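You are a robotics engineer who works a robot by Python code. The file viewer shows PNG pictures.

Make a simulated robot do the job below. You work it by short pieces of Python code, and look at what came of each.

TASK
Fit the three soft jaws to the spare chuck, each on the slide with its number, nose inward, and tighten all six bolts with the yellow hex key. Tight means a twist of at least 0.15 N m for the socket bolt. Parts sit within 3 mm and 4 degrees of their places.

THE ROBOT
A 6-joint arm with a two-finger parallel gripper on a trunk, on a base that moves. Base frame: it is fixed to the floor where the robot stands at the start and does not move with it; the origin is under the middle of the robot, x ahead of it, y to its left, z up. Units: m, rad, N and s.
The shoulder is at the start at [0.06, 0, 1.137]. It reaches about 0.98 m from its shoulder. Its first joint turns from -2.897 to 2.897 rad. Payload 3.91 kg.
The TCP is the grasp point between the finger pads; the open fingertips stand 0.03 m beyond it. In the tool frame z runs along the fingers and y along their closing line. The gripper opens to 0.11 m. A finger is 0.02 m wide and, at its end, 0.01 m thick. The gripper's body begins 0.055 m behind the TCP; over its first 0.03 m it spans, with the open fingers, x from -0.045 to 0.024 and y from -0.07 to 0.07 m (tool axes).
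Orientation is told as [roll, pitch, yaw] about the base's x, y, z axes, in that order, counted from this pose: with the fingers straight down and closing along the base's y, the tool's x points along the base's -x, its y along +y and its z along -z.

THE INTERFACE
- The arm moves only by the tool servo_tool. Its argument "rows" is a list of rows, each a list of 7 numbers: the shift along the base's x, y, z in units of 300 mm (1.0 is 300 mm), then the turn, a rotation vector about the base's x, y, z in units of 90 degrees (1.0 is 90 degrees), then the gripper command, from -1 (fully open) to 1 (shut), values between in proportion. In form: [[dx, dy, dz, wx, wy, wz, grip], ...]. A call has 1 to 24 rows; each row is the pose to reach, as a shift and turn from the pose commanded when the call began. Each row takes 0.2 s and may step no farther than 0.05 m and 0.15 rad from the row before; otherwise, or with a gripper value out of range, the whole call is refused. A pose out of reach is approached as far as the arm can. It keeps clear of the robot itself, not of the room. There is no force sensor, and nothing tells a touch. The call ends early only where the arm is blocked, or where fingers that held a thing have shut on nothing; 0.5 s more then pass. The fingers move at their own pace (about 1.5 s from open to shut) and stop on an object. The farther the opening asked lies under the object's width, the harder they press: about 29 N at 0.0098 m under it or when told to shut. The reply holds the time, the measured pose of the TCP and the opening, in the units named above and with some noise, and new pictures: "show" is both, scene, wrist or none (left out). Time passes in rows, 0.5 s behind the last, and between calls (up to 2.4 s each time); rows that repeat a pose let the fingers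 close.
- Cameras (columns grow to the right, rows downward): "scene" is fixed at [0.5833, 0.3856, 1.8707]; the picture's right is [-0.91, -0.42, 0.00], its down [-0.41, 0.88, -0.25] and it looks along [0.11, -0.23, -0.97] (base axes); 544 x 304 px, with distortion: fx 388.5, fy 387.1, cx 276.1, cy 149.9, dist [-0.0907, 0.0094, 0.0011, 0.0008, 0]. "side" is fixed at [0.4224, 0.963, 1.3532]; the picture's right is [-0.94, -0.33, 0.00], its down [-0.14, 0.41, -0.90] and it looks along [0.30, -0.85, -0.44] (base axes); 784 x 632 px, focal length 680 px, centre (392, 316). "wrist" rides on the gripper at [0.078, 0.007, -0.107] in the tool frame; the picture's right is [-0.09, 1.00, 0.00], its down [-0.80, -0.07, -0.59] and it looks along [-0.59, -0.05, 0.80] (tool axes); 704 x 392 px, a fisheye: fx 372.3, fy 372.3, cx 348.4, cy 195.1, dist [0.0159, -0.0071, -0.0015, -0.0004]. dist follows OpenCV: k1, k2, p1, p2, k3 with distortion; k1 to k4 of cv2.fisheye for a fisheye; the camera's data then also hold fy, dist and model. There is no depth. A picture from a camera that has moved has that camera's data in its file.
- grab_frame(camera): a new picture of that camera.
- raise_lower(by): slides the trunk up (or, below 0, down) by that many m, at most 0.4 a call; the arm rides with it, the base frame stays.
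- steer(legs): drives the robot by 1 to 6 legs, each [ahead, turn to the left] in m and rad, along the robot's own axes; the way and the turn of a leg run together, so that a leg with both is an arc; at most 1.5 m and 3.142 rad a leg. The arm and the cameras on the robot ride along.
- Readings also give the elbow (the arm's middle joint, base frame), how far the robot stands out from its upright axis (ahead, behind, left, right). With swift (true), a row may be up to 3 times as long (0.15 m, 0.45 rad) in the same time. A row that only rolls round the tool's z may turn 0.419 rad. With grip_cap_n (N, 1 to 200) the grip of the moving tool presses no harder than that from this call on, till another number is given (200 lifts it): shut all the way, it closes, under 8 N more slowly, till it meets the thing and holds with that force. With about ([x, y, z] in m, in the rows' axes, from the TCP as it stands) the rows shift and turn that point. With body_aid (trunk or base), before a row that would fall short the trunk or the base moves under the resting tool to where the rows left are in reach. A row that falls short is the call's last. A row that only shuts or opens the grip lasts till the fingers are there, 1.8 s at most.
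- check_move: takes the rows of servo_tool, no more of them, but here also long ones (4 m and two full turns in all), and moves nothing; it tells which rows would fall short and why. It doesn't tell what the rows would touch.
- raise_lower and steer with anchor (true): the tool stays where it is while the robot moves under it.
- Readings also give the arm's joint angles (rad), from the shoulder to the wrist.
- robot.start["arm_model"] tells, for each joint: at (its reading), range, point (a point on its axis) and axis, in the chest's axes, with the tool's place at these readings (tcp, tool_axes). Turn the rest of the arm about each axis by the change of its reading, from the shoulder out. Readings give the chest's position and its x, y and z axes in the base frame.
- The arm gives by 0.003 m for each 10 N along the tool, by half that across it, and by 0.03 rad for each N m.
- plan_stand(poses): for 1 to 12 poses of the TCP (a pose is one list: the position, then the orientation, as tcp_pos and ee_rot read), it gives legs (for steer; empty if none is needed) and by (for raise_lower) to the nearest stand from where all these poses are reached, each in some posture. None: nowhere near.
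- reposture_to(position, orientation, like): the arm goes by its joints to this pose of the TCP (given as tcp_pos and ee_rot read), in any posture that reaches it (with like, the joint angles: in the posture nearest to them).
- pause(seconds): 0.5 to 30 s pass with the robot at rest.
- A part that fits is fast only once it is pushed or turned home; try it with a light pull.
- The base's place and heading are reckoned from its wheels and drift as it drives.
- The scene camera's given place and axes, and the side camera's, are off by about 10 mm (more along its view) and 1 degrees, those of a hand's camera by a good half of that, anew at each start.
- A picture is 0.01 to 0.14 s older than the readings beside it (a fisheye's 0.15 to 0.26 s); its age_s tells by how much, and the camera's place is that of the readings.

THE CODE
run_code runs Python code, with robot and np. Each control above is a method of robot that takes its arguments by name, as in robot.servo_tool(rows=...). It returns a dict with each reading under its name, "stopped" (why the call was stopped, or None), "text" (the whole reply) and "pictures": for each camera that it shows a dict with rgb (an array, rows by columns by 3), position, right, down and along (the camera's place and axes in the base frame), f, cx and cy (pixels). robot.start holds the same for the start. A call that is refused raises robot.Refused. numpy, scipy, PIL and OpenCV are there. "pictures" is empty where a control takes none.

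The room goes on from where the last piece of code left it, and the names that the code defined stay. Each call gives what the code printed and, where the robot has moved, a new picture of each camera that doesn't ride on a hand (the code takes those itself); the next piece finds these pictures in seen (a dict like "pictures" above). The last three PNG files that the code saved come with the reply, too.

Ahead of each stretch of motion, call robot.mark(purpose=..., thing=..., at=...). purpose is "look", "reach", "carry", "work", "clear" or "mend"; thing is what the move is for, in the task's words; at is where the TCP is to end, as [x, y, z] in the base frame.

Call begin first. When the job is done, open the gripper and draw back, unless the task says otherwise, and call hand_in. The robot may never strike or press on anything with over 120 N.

Request:
begin()

```text
The code runs in /workdir/runs/start0.
t: 0.0
tcp_pos: [0.4273, -0.0429, 1.0883]
ee_rot: [-0.001, 0.0, 0.0]
grip_width: 0.1101
joint angles: [0.117, 0.115, 0.0, 2.25, 0.0, 0.775, -0.117]
elbow: [0.1453, -0.0098, 1.5299]
trunk travel left (down, up): [-0.562, 0.048]
robot x, y, heading: [-0.0005, 0.0006, 0.0]
stands out: [0.478, 0.26, 0.263, 0.263]
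chest position: [0.0007, -0.0001, 1.1379]
chest axes: [[1.0, 0.0, -0.0001], [0.0, 1.0, 0.0], [0.0001, 0.0, 1.0]]
at 0 s; pictures: scene, side
```

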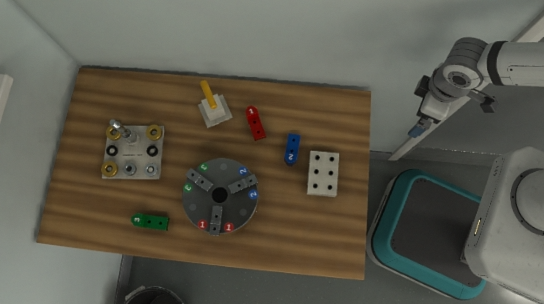

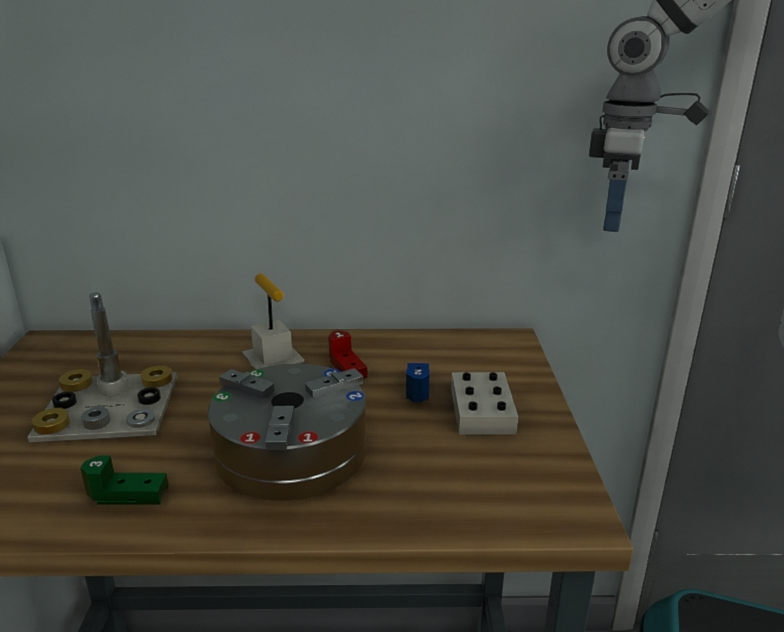

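```python
import json, cv2
from PIL import Image
s=robot.start
for k,v in s.items():
    if k not in('pictures',): print(k, v)
for k,p in s['pictures'].items():
    print(k,{a:(b if a!='rgb' else b.shape) for a,b in p.items()})
r=robot.grab_frame(camera='wrist')
print(r['text'])
p=r['pictures']['wrist']
print({a:(b if a!='rgb' else b.shape) for a,b in p.items()})
Image.fromarray(p['rgb']).save('w.png')
def crop(p,x0,y0,x1,y1,k,name):
    im=p['rgb'] if isinstance(p,dict) else p
    Image.fromarray(cv2.resize(im[y0:y1,x0:x1],None,fx=k,fy=k,interpolation=cv2.INTER_CUBIC)).save(name)
crop(s['pictures']['scene'],90,60,360,260,5,'a.png')
crop(s['pictures']['side'],60,260,540,520,3,'b.png')
```

```text
stopped None
text t: 0.0
tcp_pos: [0.4273, -0.0429, 1.0883]
ee_rot: [-0.001, 0.0, 0.0]
grip_width: 0.1101
joint angles: [0.117, 0.115, 0.0, 2.25, 0.0, 0.775, -0.117]
elbow: [0.1453, -0.0098, 1.5299]
trunk travel left (down, up): [-0.562, 0.048]
robot x, y, heading: [-0.0005, 0.0006, 0.0]
stands out: [0.478, 0.26, 0.263, 0.263]
chest position: [0.0007, -0.0001, 1.1379]
chest axes: [[1.0, 0.0, -0.0001], [0.0, 1.0, 0.0], [0.0001, 0.0, 1.0]]
t 0.0
tcp_pos [0.4273, -0.0429, 1.0883]
ee_rot [-0.001, 0.0, 0.0]
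grip_width 0.1101
joint angles [0.117, 0.115, 0.0, 2.25, 0.0, 0.775, -0.117]
elbow [0.1453, -0.0098, 1.5299]
trunk travel left (down, up) [-0.562, 0.048]
robot x, y, heading [-0.0005, 0.0006, 0.0]
stands out [0.478, 0.26, 0.263, 0.263]
chest position [0.0007, -0.0001, 1.1379]
chest axes [[1.0, 0.0, -0.0001], [0.0, 1.0, 0.0], [0.0001, 0.0, 1.0]]
arm_model {'at': [0.11676, 0.11554, 0.0, 2.25043, 0.0, 0.77562, -0.11676], 'range': [[-2.86234, 2.86234], [-1.46608, 2.05949], [0.0, 0.0], [0.03491, 2.56563], [-2.86234, 2.86234], [-2.00713, 2.00713], [-3.00197, 3.00197]], 'point': [[0.0599, 0.0, -0.1598], [0.0599, 0.0, 0.0002], [0.0737, -0.0016, 0.1194], [0.143, -0.0098, 0.3931], [0.2521, -0.0226, 0.3351], [0.4271, -0.0431, 0.1554], [0.4271, -0.0431, 0.0854]], 'axis': [[0.0001, 0.0, -1.0], [0.1165, 0.9932, 0.0], [0.0, 0.0, 0.0], [0.1165, 0.9932, 0.0], [0.6954, -0.0816, -0.714], [0.1165, 0.9932, 0.0], [0.0001, 0.0, -1.0]], 'slides': [False, False, False, False, False, False, False], 'tcp': [0.4271, -0.0431, -0.0496], 'tool_axes': [[-1.0, 0.0, -0.0001], [0.0, 1.0, 0.0], [0.0001, 0.0, -1.0]]}
scene {'position': array([0.5833, 0.3856, 1.8707]), 'right': array([-0.9065, -0.4222,  0.    ]), 'down': array([-0.4083,  0.8769, -0.2537]), 'along': array([ 0.1071, -0.23  , -0.9673]), 'f': 388.5, 'cx': 276.1, 'cy': 149.9, 'fy': 387.1, 'dist': array([-0.0907,  0.0094,  0.0011,  0.0008,  0.    ]), 'model': 'radial', 'age_s': 0.028, 'rgb': (304, 544, 3)}
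wrist {'position': array([ 0.3499, -0.0336,  1.1942]), 'right': array([0.0879, 0.9961, 0.    ]), 'down': array([ 0.8007, -0.0707,  0.5948]), 'along': array([ 0.5925, -0.0523, -0.8039]), 'f': 372.3, 'cx': 348.4, 'cy': 195.1, 'fy': 372.3, 'dist': array([ 0.0159, -0.0071, -0.0015, -0.0004]), 'model': 'fisheye', 'age_s': 0.221, 'rgb': (392, 704, 3)}
side {'position': array([0.4224, 0.963 , 1.3532]), 'right': array([-0.9443, -0.329 ,  0.    ]), 'down': array([-0.1437,  0.4125, -0.8995]), 'along': array([ 0.296 , -0.8494, -0.4369]), 'f': 679.8, 'cx': 392.0, 'cy': 316.0, 'age_s': 0.051, 'rgb': (632, 784, 3)}
taken
{'position': array([ 0.3499, -0.0336,  1.1942]), 'right': array([0.0879, 0.9961, 0.    ]), 'down': array([ 0.8007, -0.0707,  0.5948]), 'along': array([ 0.5925, -0.0523, -0.8039]), 'f': 372.3, 'cx': 348.4, 'cy': 195.1, 'fy': 372.3, 'dist': array([ 0.0159, -0.0071, -0.0015, -0.0004]), 'model': 'fisheye', 'age_s': 0.221, 'rgb': (392, 704, 3)}
at 0 s; pictures: w.png, a.png, b.png
```

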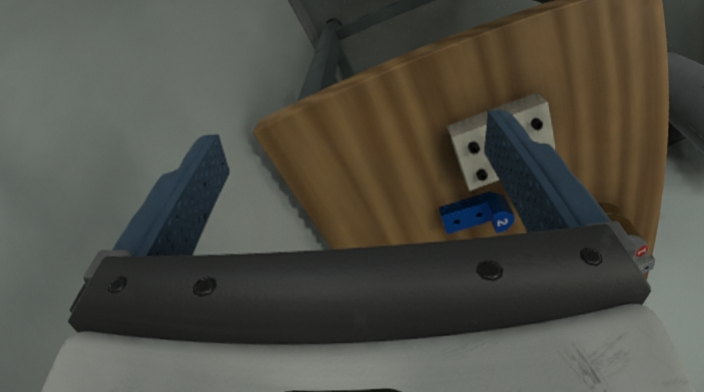

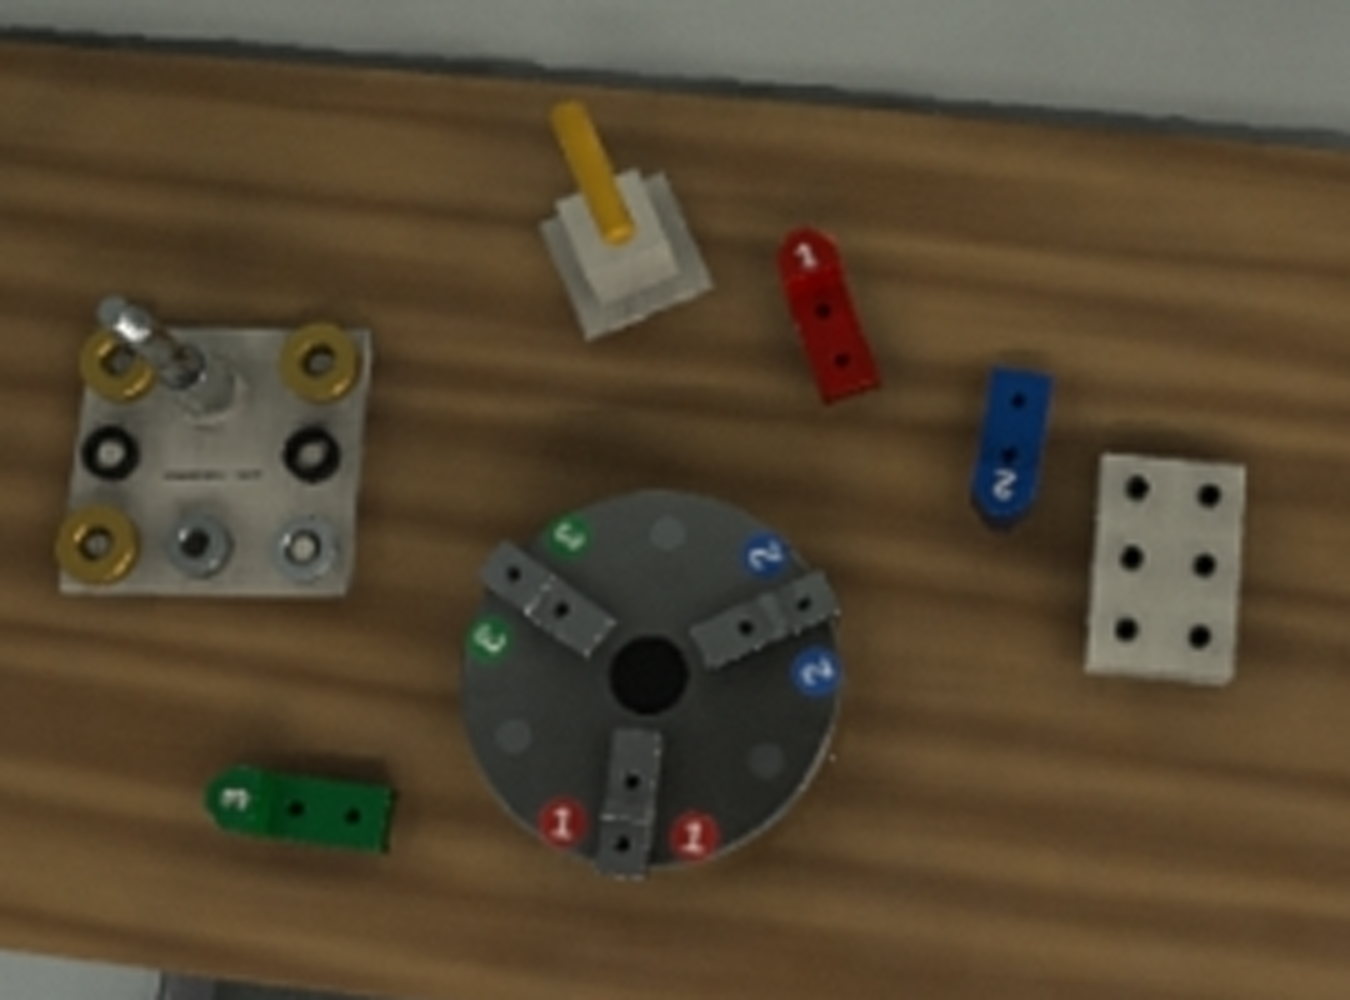

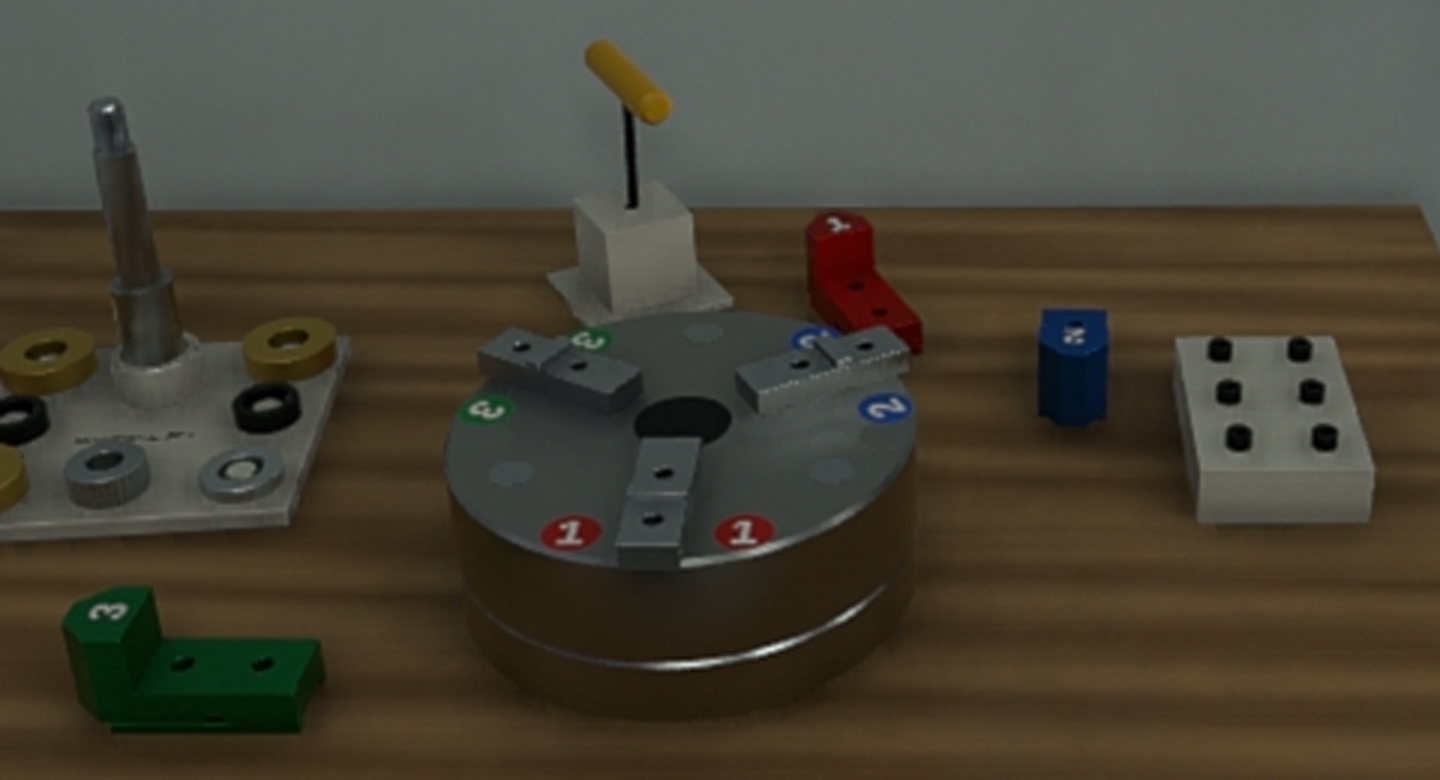

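```python
import time
from scipy.spatial.transform import Rotation as Rot
from scipy.optimize import least_squares
def avg(cam,n=8):
    ps=[robot.grab_frame(camera=cam)['pictures'][cam] for i in range(n)]
    p=dict(ps[-1]); p['rgbf']=np.mean([q['rgb'].astype(float) for q in ps],0); p['rgb']=np.clip(p['rgbf']+.5,0,255).astype(np.uint8)
    for k in('position','right','down','along'):
        p[k+'_sd']=np.std([q[k] for q in ps],0); p[k]=np.mean([q[k] for q in ps],0)
    return p
t0=time.time()
S0=avg('scene',16);D0=avg('side',16);W0=avg('wrist',16)
print(time.time()-t0)
print(W0['position_sd'],W0['along_sd'],W0['position'])
r=robot.grab_frame(camera='wrist');print({k:v for k,v in r.items() if k!='pictures'})
def crop(p,x0,y0,x1,y1,k,name,gain=1.0,gamma=1.0,grid=0,pts=None,lines=None):
    im=p.get('rgbf',p['rgb']) if isinstance(p,dict) else p
    x0,y0,x1,y1=[int(v) for v in(x0,y0,x1,y1)]
    x0=max(x0,0);y0=max(y0,0)
    im=cv2.resize(im[y0:y1,x0:x1].astype(np.float32),None,fx=k,fy=k,interpolation=cv2.INTER_CUBIC)
    im=np.ascontiguousarray((np.clip(im*gain/255,0,1)**gamma*255).astype(np.uint8))
    T=lambda u,v:(int(round(((u-x0+.5)*k-.5)*16)),int(round(((v-y0+.5)*k-.5)*16)))
    if grid:
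        for x in range((x0//grid+1)*grid,x1,grid):
            X=int((x-x0+.5)*k); cv2.line(im,(X,0),(X,8),(255,255,0),1); cv2.putText(im,str(x),(X-12,20),0,0.4,(255,255,0),1)
            for y in range((y0//grid+1)*grid,y1,grid):
                Y=int((y-y0+.5)*k); cv2.circle(im,(X,Y),1,(255,255,0),-1)
        for y in range((y0//grid+1)*grid,y1,grid):
            Y=int((y-y0+.5)*k); cv2.line(im,(0,Y),(8,Y),(255,255,0),1); cv2.putText(im,str(y),(10,Y+4),0,0.4,(255,255,0),1)
    if pts is not None:
        for u,v in pts: cv2.circle(im,T(u,v),40,(255,0,255),1,cv2.LINE_AA,4)
    if lines is not None:
        for L in lines:
            for a,b in zip(L[:-1],L[1:]): cv2.line(im,T(*a),T(*b),(0,255,255),1,cv2.LINE_AA,4)
    if name: Image.fromarray(im).save(name)
    return im
crop(S0,170,95,350,245,7,'a.png',1.3,.8,10)
crop(D0,200,320,390,470,7,'b.png',1.3,.8,10)
crop(D0,390,340,540,450,8,'c.png',1.3,.8,10);
```

```text
17.298729181289673
[5.55111512e-17 6.93889390e-18 0.00000000e+00] [0.00000000e+00 6.93889390e-18 1.11022302e-16] [ 0.3499 -0.0336  1.1942]
{'stopped': None, 'text': 'taken', 'taken': ''}
at 0 s; pictures: a.png, b.png, c.png
```

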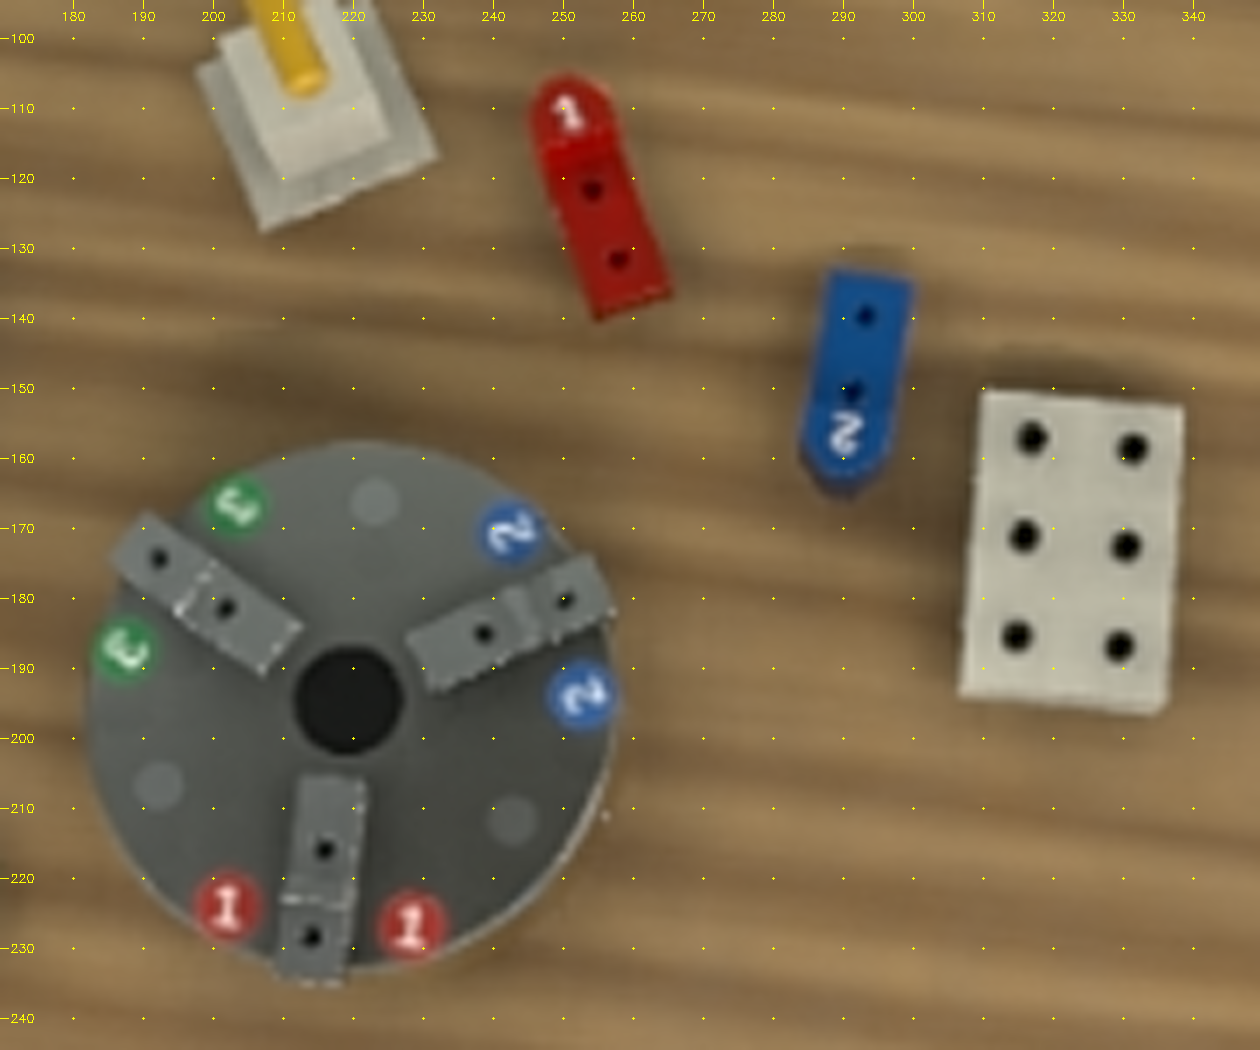

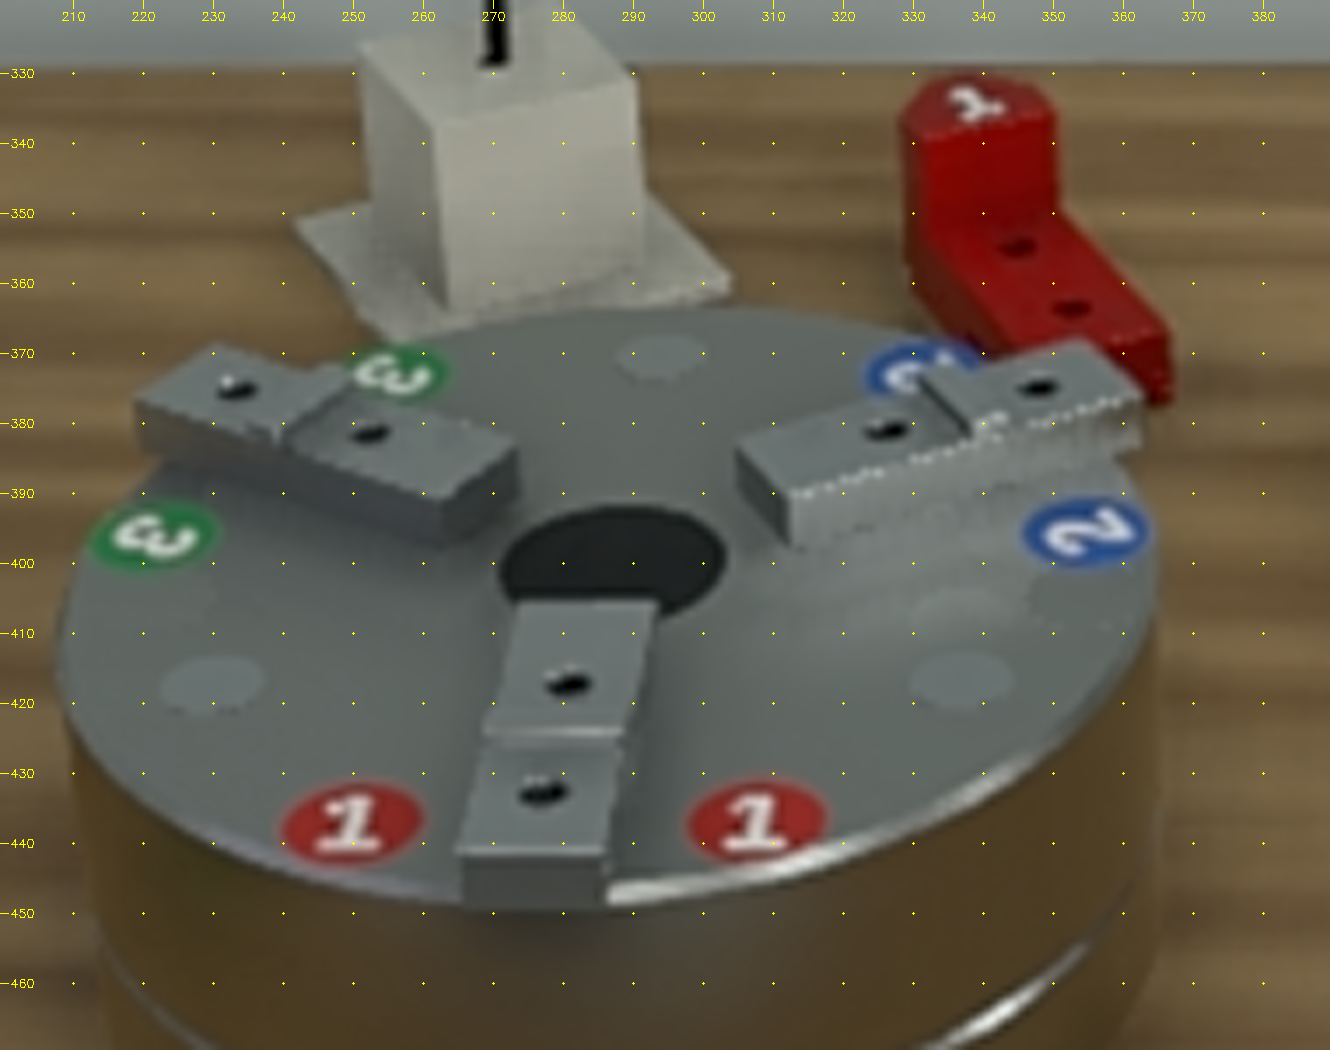

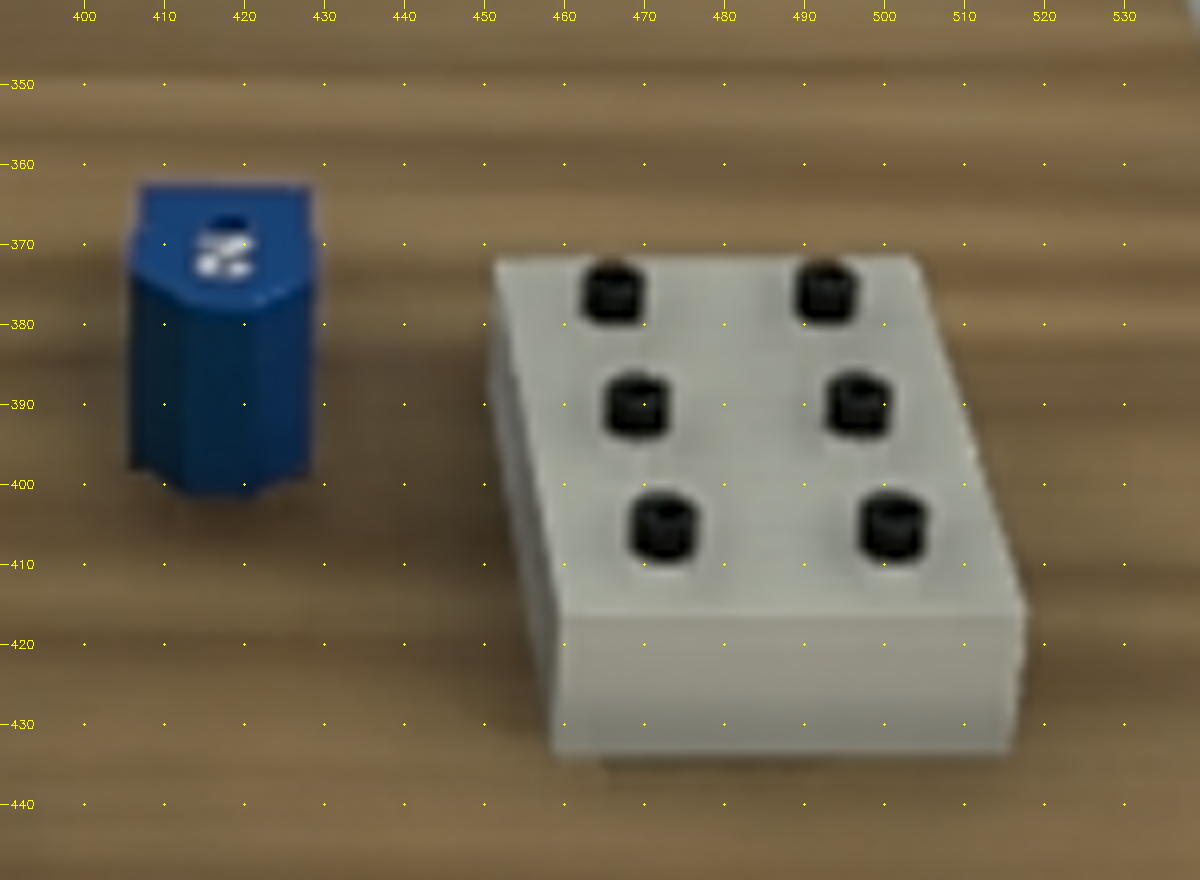

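```python
def camR(p):
    R=np.array([p['right'],p['down'],p['along']]).T
    U,_,Vt=np.linalg.svd(R); return U@Vt
def proj_c(p,Xc):
    Xc=np.atleast_2d(Xc); x=Xc[:,0]/Xc[:,2]; y=Xc[:,1]/Xc[:,2]
    m=p.get('model'); fy=p.get('fy',p['f'])
    if m=='radial':
        k1,k2,p1,p2,k3=p['dist']; r2=x*x+y*y; d=1+k1*r2+k2*r2**2+k3*r2**3
        x,y=x*d+2*p1*x*y+p2*(r2+2*x*x), y*d+p1*(r2+2*y*y)+2*p2*x*y
    elif m=='fisheye':
        k=p['dist']; rr=np.hypot(Xc[:,0],Xc[:,1])+1e-12; th=np.arctan2(rr,Xc[:,2])
        td=th*(1+k[0]*th**2+k[1]*th**4+k[2]*th**6+k[3]*th**8); x=Xc[:,0]/rr*td; y=Xc[:,1]/rr*td
    return np.c_[p['f']*x+p['cx'],fy*y+p['cy']]
def ray_c(p,uv):
    uv=np.atleast_2d(np.array(uv,float)); m=p.get('model'); fy=p.get('fy',p['f'])
    x=(uv[:,0]-p['cx'])/p['f']; y=(uv[:,1]-p['cy'])/fy
    if m=='radial':
        K=np.array([[p['f'],0,p['cx']],[0,fy,p['cy']],[0,0,1]])
        q=cv2.undistortPoints(uv.reshape(-1,1,2),K,np.array(p['dist'])).reshape(-1,2); d=np.c_[q,np.ones(len(q))]
    elif m=='fisheye':
        k=p['dist']; td=np.hypot(x,y)+1e-12; th=td.copy()
        for i in range(20): th=td/(1+k[0]*th**2+k[1]*th**4+k[2]*th**6+k[3]*th**8)
        d=np.c_[np.sin(th)*x/td,np.sin(th)*y/td,np.cos(th)]
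    else: d=np.c_[x,y,np.ones(len(x))]
    return d/np.linalg.norm(d,axis=1)[:,None]
def proj(p,X): return proj_c(p,(np.atleast_2d(X)-p['position'])@camR(p))
def ray(p,uv): return ray_c(p,uv)@camR(p).T
def tri(obs):
    A=np.zeros((3,3));b=np.zeros(3)
    for p,uv in obs:
        d=ray(p,uv)[0]; M=np.eye(3)-np.outer(d,d); A+=M; b+=M@p['position']
    X=np.linalg.solve(A,b)
    return X,[np.round(proj(p,X)[0]-uv,1) for p,uv in obs]
def onz(p,uv,z):
    d=ray(p,uv); return p['position']+d*((z-p['position'][2])/d[:,2])[:,None]
np.set_printoptions(precision=4,suppress=True,linewidth=160)
F={'s1i':((216,216),(280.7,417.3)),'s1o':((214.2,228.4),(277.3,432.8)),'s2i':((238.8,185.2),(326.2,381)),'s2o':((250.4,180.3),(348,374.9)),
's3i':((201.8,181.5),(252.5,381.5)),'s3o':((192.3,174.3),(233.5,375.3)),'cc':((219.3,194.6),(287,400)),
'j1i':((254.2,121.6),(344.8,354.7)),'j1o':((257.9,131.6),(352.7,363.6)),'j2o':((293.2,139.6),(418,367.5)),
'n1':((250.6,110.6),(338.8,334.4)),'n2':((290.5,156.4),(417.5,371.5)),
'b0':((317,157),(466,376)),'b1':((331.4,158.4),(492.7,376)),'b2':((315.9,171.1),(469,390.2)),'b3':((330.4,172.6),(496.8,390.2)),'b4':((314.8,185.4),(472.4,405.4)),'b5':((329.5,186.9),(501.2,405.4)),
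'k0':((309.8,150.2),(451.3,371.8)),'k1':((338.8,152.7),(504,371.5)),'h':((232,116.8),(304,360.5))}
for k,(a,b) in F.items(): print(k,*tri([(S0,a),(D0,b)]))
crop(D0,70,440,190,520,10,'a.png',1.6,.7,10)
crop(D0,225,260,325,375,9,'b.png',1.3,.8,10)
crop(W0,420,80,670,280,5,'c.png',1.3,.8,10);
```

```text
s1i [0.7601 0.3744 0.8964] [array([-2.3, -0.1]), array([4.8, 0.4])]
s1o [0.7498 0.4035 0.8964] [array([-2.1, -0.1]), array([4.5, 0.3])]
s2i [0.7436 0.2801 0.8952] [array([-2.4, -0.2]), array([4.7, 0.3])]
s2o [0.7228 0.2562 0.895 ] [array([-2.5, -0.2]), array([4.9, 0.3])]
s3i [0.8334 0.3118 0.8945] [array([-2.3, -0. ]), array([4.5, 0.4])]
s3o [0.8647 0.3058 0.8941] [array([-2.3, -0. ]), array([4.6, 0.5])]
cc [0.7795 0.322  0.8842] [array([-2.3, -0.1]), array([4.6, 0.4])]
j1i [0.7982 0.0898 0.8236] [array([-2.7, -0.2]), array([4.8, 0.3])]
j1o [0.7756 0.1123 0.8238] [array([-2.7, -0.2]), array([4.9, 0.2])]
j2o [0.6756 0.0918 0.825 ] [array([-2.7, -0.4]), array([4.9, 0.1])]
n1 [0.8163 0.0714 0.8479] [array([-2.5, -0.2]), array([4.4, 0.3])]
n2 [0.6604 0.1453 0.8506] [array([-2.7, -0.4]), array([5.1, 0.1])]
b0 [0.5952 0.1131 0.8379] [array([-2.8, -0.5]), array([ 5.3, -0. ])]
b1 [0.558  0.0999 0.8379] [array([-2.9, -0.5]), array([ 5.5, -0.1])]
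b2 [0.582  0.1506 0.8384] [array([-2.8, -0.5]), array([ 5.4, -0. ])]
b3 [0.5447 0.1377 0.8386] [array([-2.8, -0.5]), array([ 5.4, -0.1])]
b4 [0.5687 0.1879 0.8389] [array([-2.7, -0.5]), array([ 5.4, -0. ])]
b5 [0.5314 0.1749 0.839 ] [array([-2.7, -0.6]), array([ 5.5, -0.1])]
k0 [0.6205 0.1027 0.8342] [array([-2.6, -0.4]), array([4.9, 0. ])]
k1 [0.5457 0.0753 0.8343] [array([-2.9, -0.6]), array([ 5.4, -0.1])]
h [0.8671 0.0984 0.8045] [array([-2.6, -0.2]), array([4.7, 0.4])]
at 0 s; pictures: a.png, b.png, c.png
```

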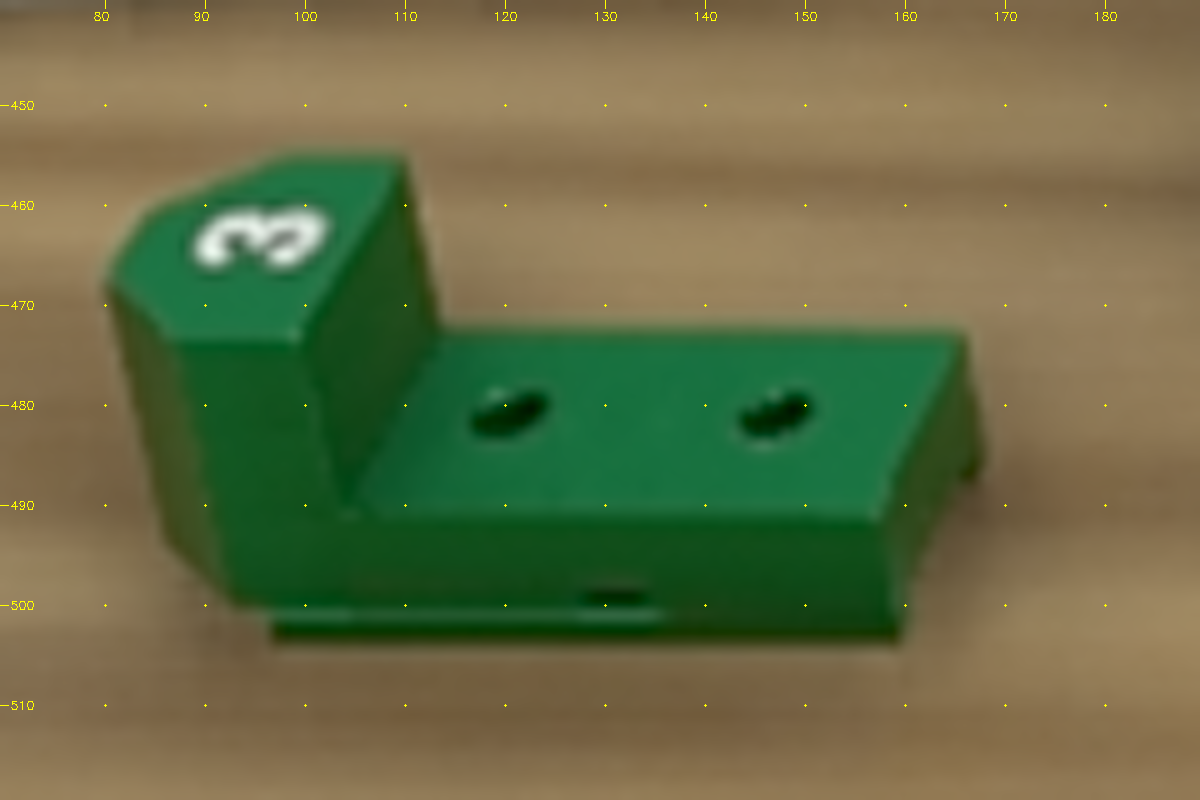

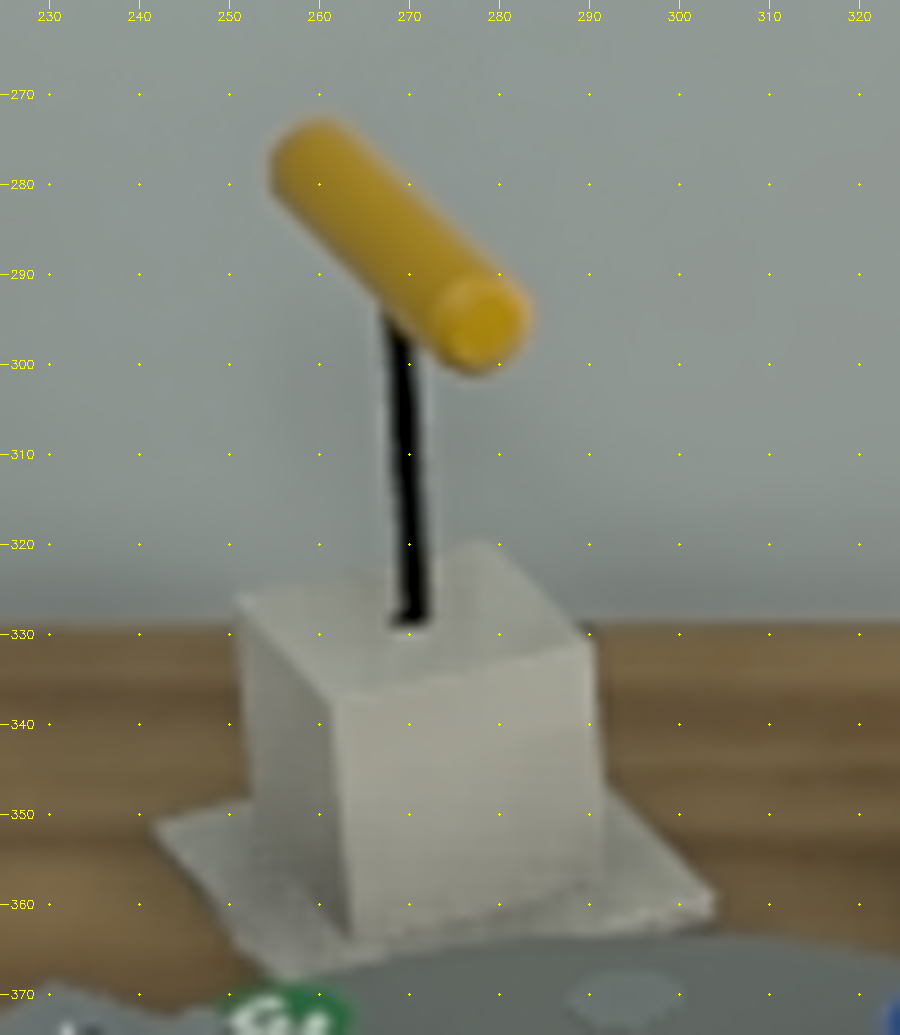

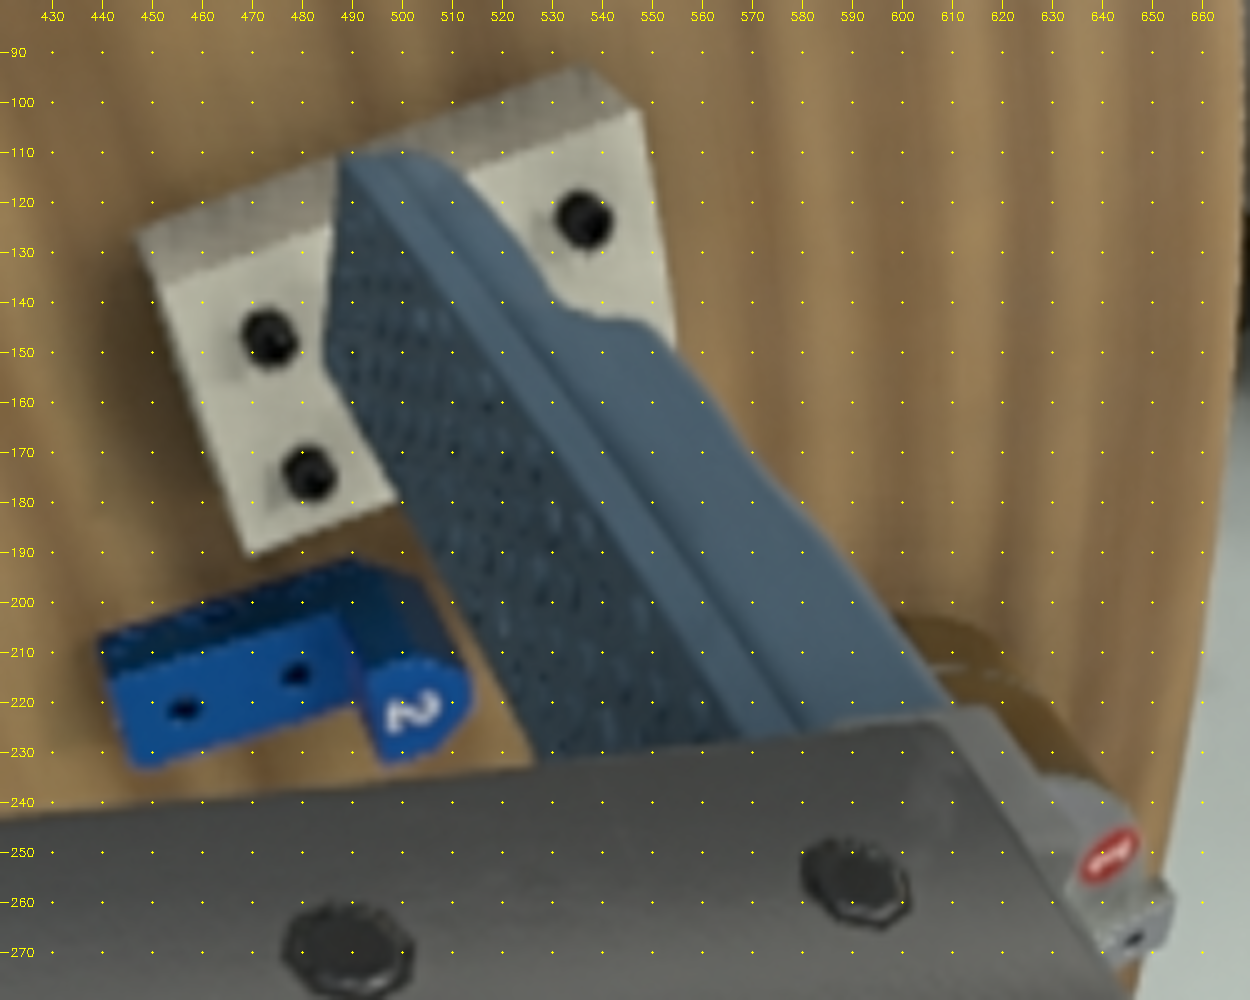

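```python
crop(S0,340,20,544,304,4,'a.png',1.3,.8,20)
crop(D0,440,480,784,632,4,'b.png',1.6,.7,20)
crop(D0,560,0,740,250,4,'c.png',1.3,.8,10)
print(tri([(S0,(371,91)),(D0,(533,328.5))]), tri([(S0,(365,279.5)),(D0,(632,548))]))
print(onz(S0,[(371,91),(365,279.5),(37,241),(80,66)],0.80))
F['j3i']=((149,221.5),(120.5,481));F['j3o']=((160.3,223),(147.2,481));F['n3']=((136.5,219.5),(95.5,463.3))
F['key_a']=((213,106.3),(278,295.5))
for k in('j3i','j3o','n3','key_a'): print(k,*tri([(S0,F[k][0]),(D0,F[k][1])]))
poses=[[0.94,0.47,0.835,0,0,0.35],[0.94,0.47,0.97,0,0,0.35],[0.9,0.1,1.08,0,0,0],[0.865,0.305,1.08,0,0,2.9],[0.865,0.305,1.08,0,0,-2.3],[0.53,0.175,0.86,0,0,0],[0.558,0.1,0.86,0,0,0]]
print(robot.plan_stand(poses=poses))
```

```text
(array([ 0.5318, -0.152 ,  0.8   ]), [array([-3.4, -0.6]), array([ 5.7, -0.3])]) (array([0.3495, 0.3561, 0.8089]), [array([-3.6, -1.2]), array([ 9.5, -0. ])])
[[ 0.5218 -0.1546  0.8   ]
 [ 0.3376  0.3548  0.8   ]
 [ 1.1963  0.6518  0.8   ]
 [ 1.3713  0.1428  0.8   ]]
j3i [0.9293 0.465  0.8265] [array([-2.2,  0.2]), array([5.1, 0.5])]
j3o [0.8993 0.455  0.8269] [array([-2.1,  0.2]), array([4.9, 0.4])]
n3 [0.9533 0.4729 0.8521] [array([-2. ,  0.2]), array([4.8, 0.5])]
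key_a [0.8912 0.1265 0.9286] [array([-2.3, -0.1]), array([4. , 0.4])]
{'stopped': None, 'text': 'legs: [[0.0, 0.927], [0.75, 0.0], [0.0, -0.927]]\nby: 0.0', 'legs': [[0.0, 0.927], [0.75, 0.0], [0.0, -0.927]], 'by': 0.0, 'pictures': {}}
at 0 s; pictures: scene, side, a.png, b.png, c.png
```

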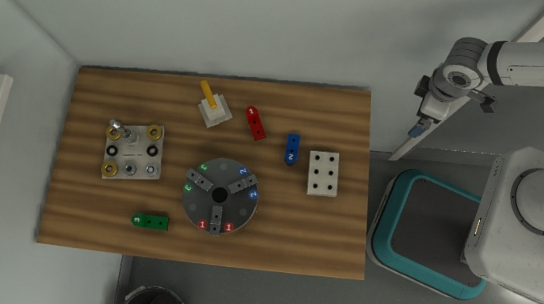

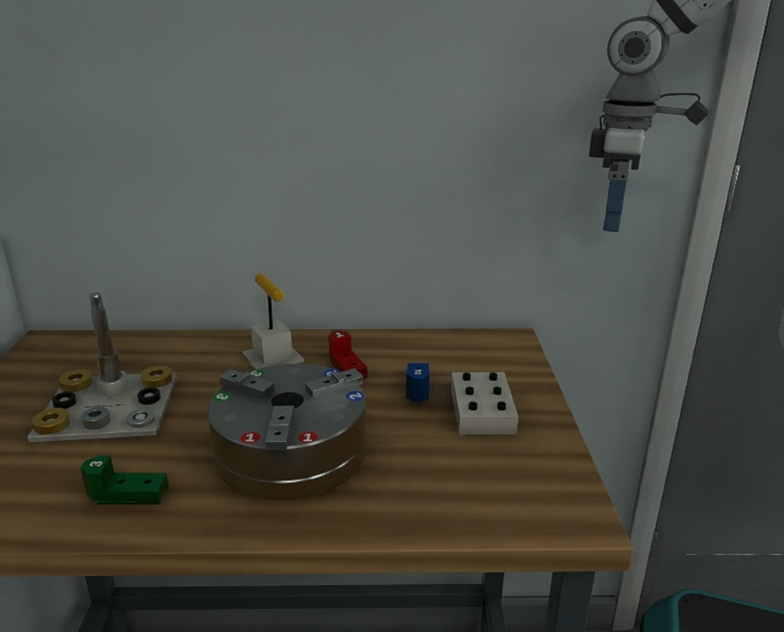

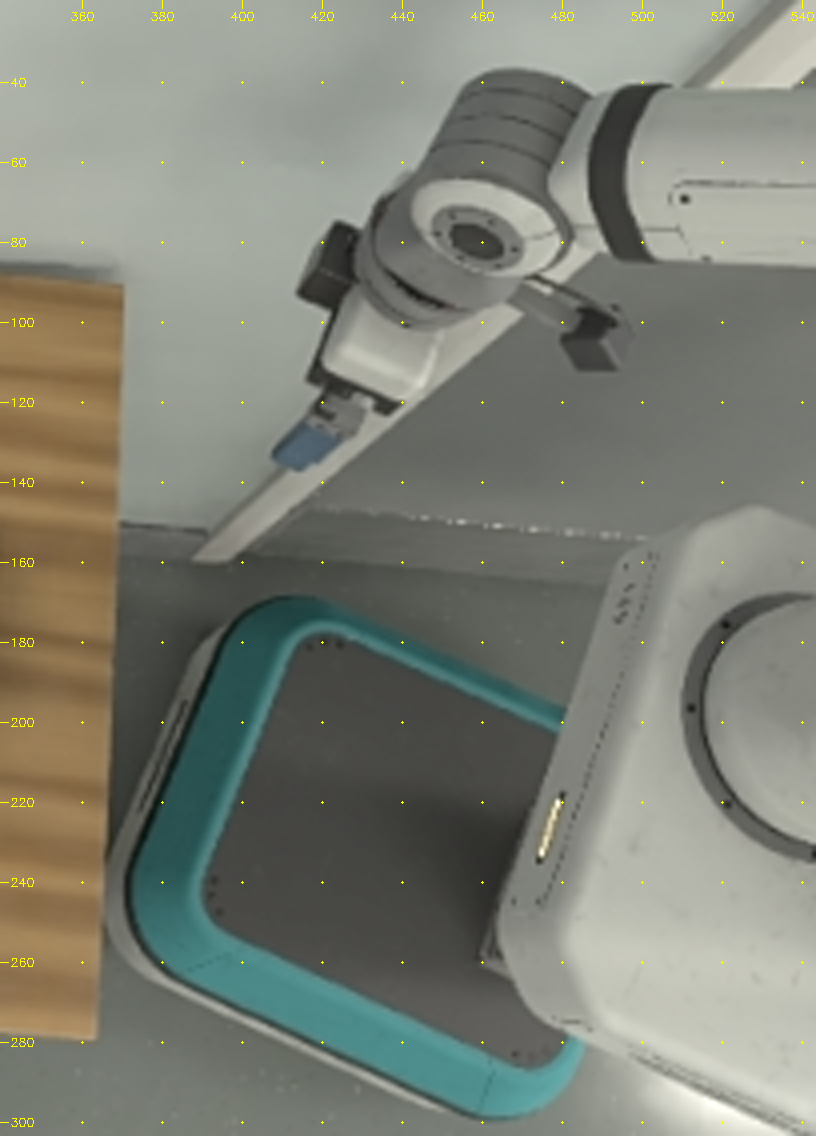

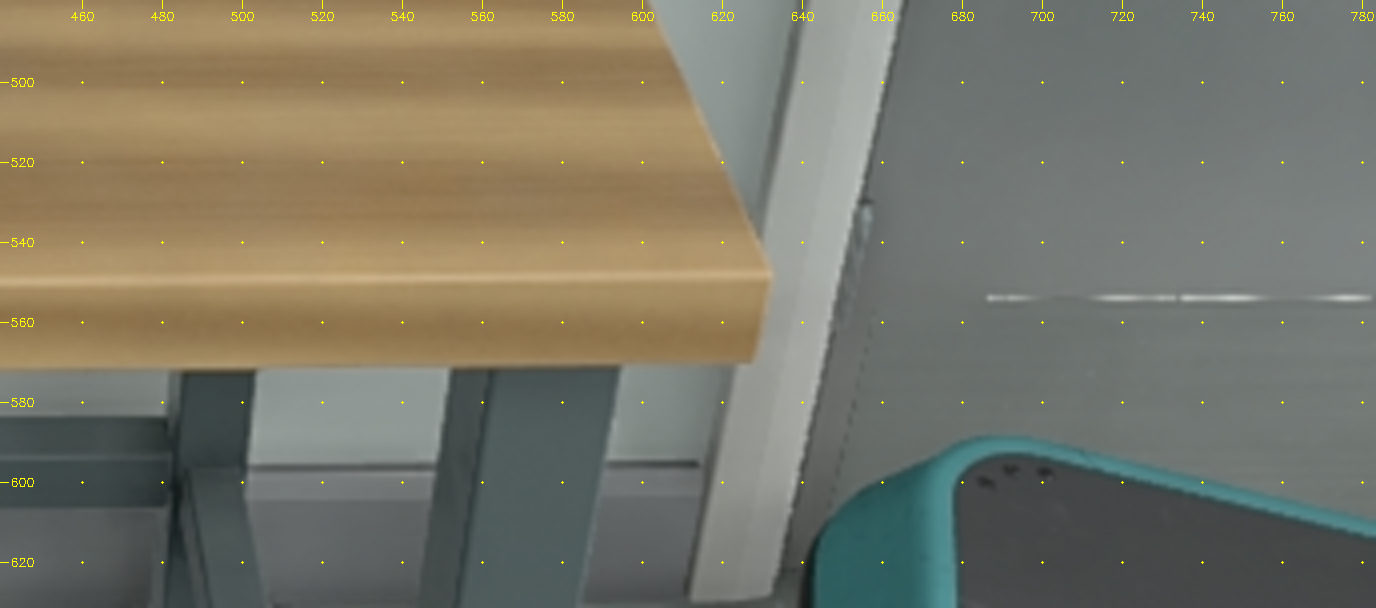

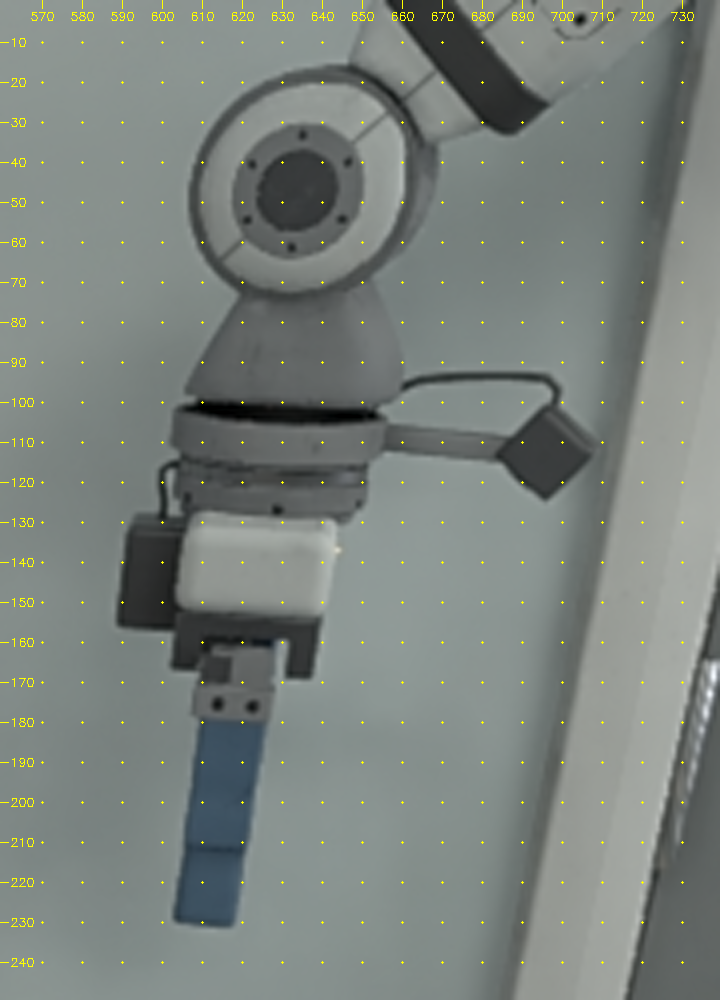

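```python
th=np.radians(19.3); TU=np.array([np.cos(th),np.sin(th),0]); TV=np.array([-np.sin(th),np.cos(th),0])
uv=lambda X:np.c_[np.atleast_2d(X)@TU,np.atleast_2d(X)@TV,np.atleast_2d(X)[:,2]]
print('base screws',tri([(S0,(420.5,179)),(D0,(692,597))]))
for z in (0.05,0.1,0.15,0.2): print(z,onz(S0,[(368,232),(386,188),(385,269),(440,294)],z).round(3).tolist())
for z in (0.25,0.3): print(z,onz(S0,[(391,236),(410,187),(373,232),(393,184)],z).round(3).tolist())
print('chest',onz(S0,[(465,245),(494,162)],0.85),onz(S0,[(482,255),(512,160)],0.97))
# table legs: front face of near leg at v=0.19..0.2
def onv(p,px,v):
    d=ray(p,px); t=(v-p['position']@TV)/(d@TV); return uv(p['position']+d*t[:,None])
print(onv(D0,[(632,548),(627,570)],0.222))
for v in(0.2,0.19,0.18): print(onv(D0,[(594,571),(586,631),(562,572)],v))
for v in(-0.24,-0.25): print(onv(D0,[(503,573),(484,573),(500,597)],v))
print('wall foot',uv(onz(S0,[(375,158),(480,164)],0)))
print('fingertip',proj(D0,[[0.4273+.01,-0.0429+.065,1.0583],[0.4273-.01,-0.0429+.065,1.0583]]))
for k,w in dict(b1=(473.5,147.3),b0=(481.5,174.2),b5=(536.5,123.4),j2o=(456.5,221.3),n2=(502,222),s1o=(646.3,267.3)).items():
    print(k,tri([(W0,w),(D0,F[k][1])]),tri([(W0,w),(S0,F[k][0])]))
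```

```text
base screws (array([ 0.1709, -0.1303,  0.2848]), [array([-3.2, -0.9]), array([7.3, 0. ])])
0.05 [[0.233, 0.13, 0.05], [0.232, -0.098, 0.05], [0.099, 0.253, 0.05], [-0.173, 0.253, 0.05]]
0.1 [[0.243, 0.137, 0.1], [0.241, -0.084, 0.1], [0.113, 0.256, 0.1], [-0.152, 0.256, 0.1]]
0.15 [[0.253, 0.144, 0.15], [0.251, -0.071, 0.15], [0.126, 0.26, 0.15], [-0.132, 0.26, 0.15]]
0.2 [[0.262, 0.151, 0.2], [0.261, -0.058, 0.2], [0.139, 0.264, 0.2], [-0.111, 0.264, 0.2]]
0.25 [[0.178, 0.134, 0.25], [0.178, -0.092, 0.25], [0.253, 0.15, 0.25], [0.249, -0.073, 0.25]]
0.3 [[0.191, 0.142, 0.3], [0.19, -0.077, 0.3], [0.263, 0.157, 0.3], [0.259, -0.059, 0.3]]
chest [[ 0.1398  0.1681  0.85  ]
 [ 0.1345 -0.0808  0.85  ]] [[ 0.147   0.1987  0.97  ]
 [ 0.1461 -0.0506  0.97  ]]
[[0.4584 0.222  0.8103]
 [0.459  0.222  0.7782]]
[[0.486  0.2    0.7536]
 [0.4829 0.2    0.6556]
 [0.5223 0.2    0.7522]]
[[0.4819 0.19   0.7431]
 [0.4788 0.19   0.6433]
 [0.5189 0.19   0.7416]]
[[0.4779 0.18   0.7326]
 [0.4746 0.18   0.6311]
 [0.5154 0.18   0.731 ]]
[[ 0.4909 -0.24    0.285 ]
 [ 0.5293 -0.24    0.2851]
 [ 0.4923 -0.24    0.2175]]
[[ 0.4887 -0.25    0.2745]
 [ 0.5275 -0.25    0.2745]
 [ 0.4901 -0.25    0.2063]]
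wall foot [[ 0.2325 -0.3243  0.    ]
 [-0.3059 -0.346  -0.    ]]
fingertip [[607.4429 224.8426]
 [622.6759 226.3692]]
b1 (array([0.5652, 0.0926, 0.8304]), [array([-0.2,  2.1]), array([1.3, 1. ])]) (array([0.5541, 0.0937, 0.8371]), [array([ 3.2, -3.5]), array([-0.7, -1.9])])
b0 (array([0.6028, 0.1066, 0.8311]), [array([-0.1,  1.7]), array([1.1, 0.9])]) (array([0.5912, 0.1071, 0.8381]), [array([ 3. , -3.1]), array([-0.6, -1.8])])
b5 (array([0.537 , 0.1688, 0.8318]), [array([-0.2,  2.7]), array([2. , 1.3])]) (array([0.5278, 0.1694, 0.8349]), [array([ 2.5, -3.2]), array([-0.9, -1.6])])
j2o (array([0.6849, 0.085 , 0.8189]), [array([-0.1,  0.6]), array([0.4, 0.4])]) (array([0.6713, 0.0858, 0.828 ]), [array([ 3. , -2.7]), array([-0.4, -1.9])])
n2 (array([0.6691, 0.1402, 0.8456]), [array([-0. ,  0.6]), array([0.3, 0.4])]) (array([0.6566, 0.1396, 0.8533]), [array([ 3. , -2.9]), array([-0.5, -1.9])])
s1o (array([0.754 , 0.4053, 0.8963]), [array([-0. ,  0.5]), array([0.4, 0.6])]) (array([0.746 , 0.4001, 0.8999]), [array([ 0.8, -0.9]), array([-0.3, -0.7])])
at 0 s; pictures: none, as the robot has not moved
```

```python
LOG=[]
def show(r):
    print({k:r.get(k) for k in('t','tcp_pos','ee_rot','grip_width','joint angles','robot x, y, heading','chest position','stopped')})
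robot.mark(purpose='reach',thing='soft jaw 2',at=[0.598,0.159,1.088])
r=robot.steer(legs=[[0.02,0.337],[0.17,0.0]]); LOG.append(r)
print(r['text'])
W1=avg('wrist',12); print({a:b for a,b in W1.items() if not a.startswith('rgb')})
crop(W1,0,0,704,392,2,'a.png',1.2,.85,20);
```

```text
t: 3.1
tcp_pos: [0.5975, 0.1635, 1.0875]
ee_rot: [0.0, 0.002, 0.344]
grip_width: 0.1101
joint angles: [0.117, 0.115, 0.0, 2.25, 0.0, 0.777, -0.117]
elbow: [0.3166, 0.0985, 1.5325]
trunk travel left (down, up): [-0.562, 0.048]
robot x, y, heading: [0.182, 0.0593, 0.342]
stands out: [0.479, 0.26, 0.263, 0.263]
chest position: [0.1815, 0.061, 1.1378]
chest axes: [[0.9423, 0.3347, -0.0009], [-0.3347, 0.9423, 0.0], [0.0008, 0.0003, 1.0]]
{'position': array([0.5241, 0.1465, 1.194 ]), 'right': array([-0.2501,  0.9682,  0.    ]), 'down': array([0.779 , 0.2013, 0.5938]), 'along': array([ 0.5749,  0.1486, -0.8046]), 'f': 372.3, 'cx': 348.4, 'cy': 195.1, 'fy': 372.3, 'dist': array([ 0.0159, -0.0071, -0.0015, -0.0004]), 'model': 'fisheye', 'age_s': 0.223, 'position_sd': array([0., 0., 0.]), 'right_sd': array([0., 0., 0.]), 'down_sd': array([0., 0., 0.]), 'along_sd': array([0., 0., 0.])}
at 3 s; pictures: scene, side, a.png
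```

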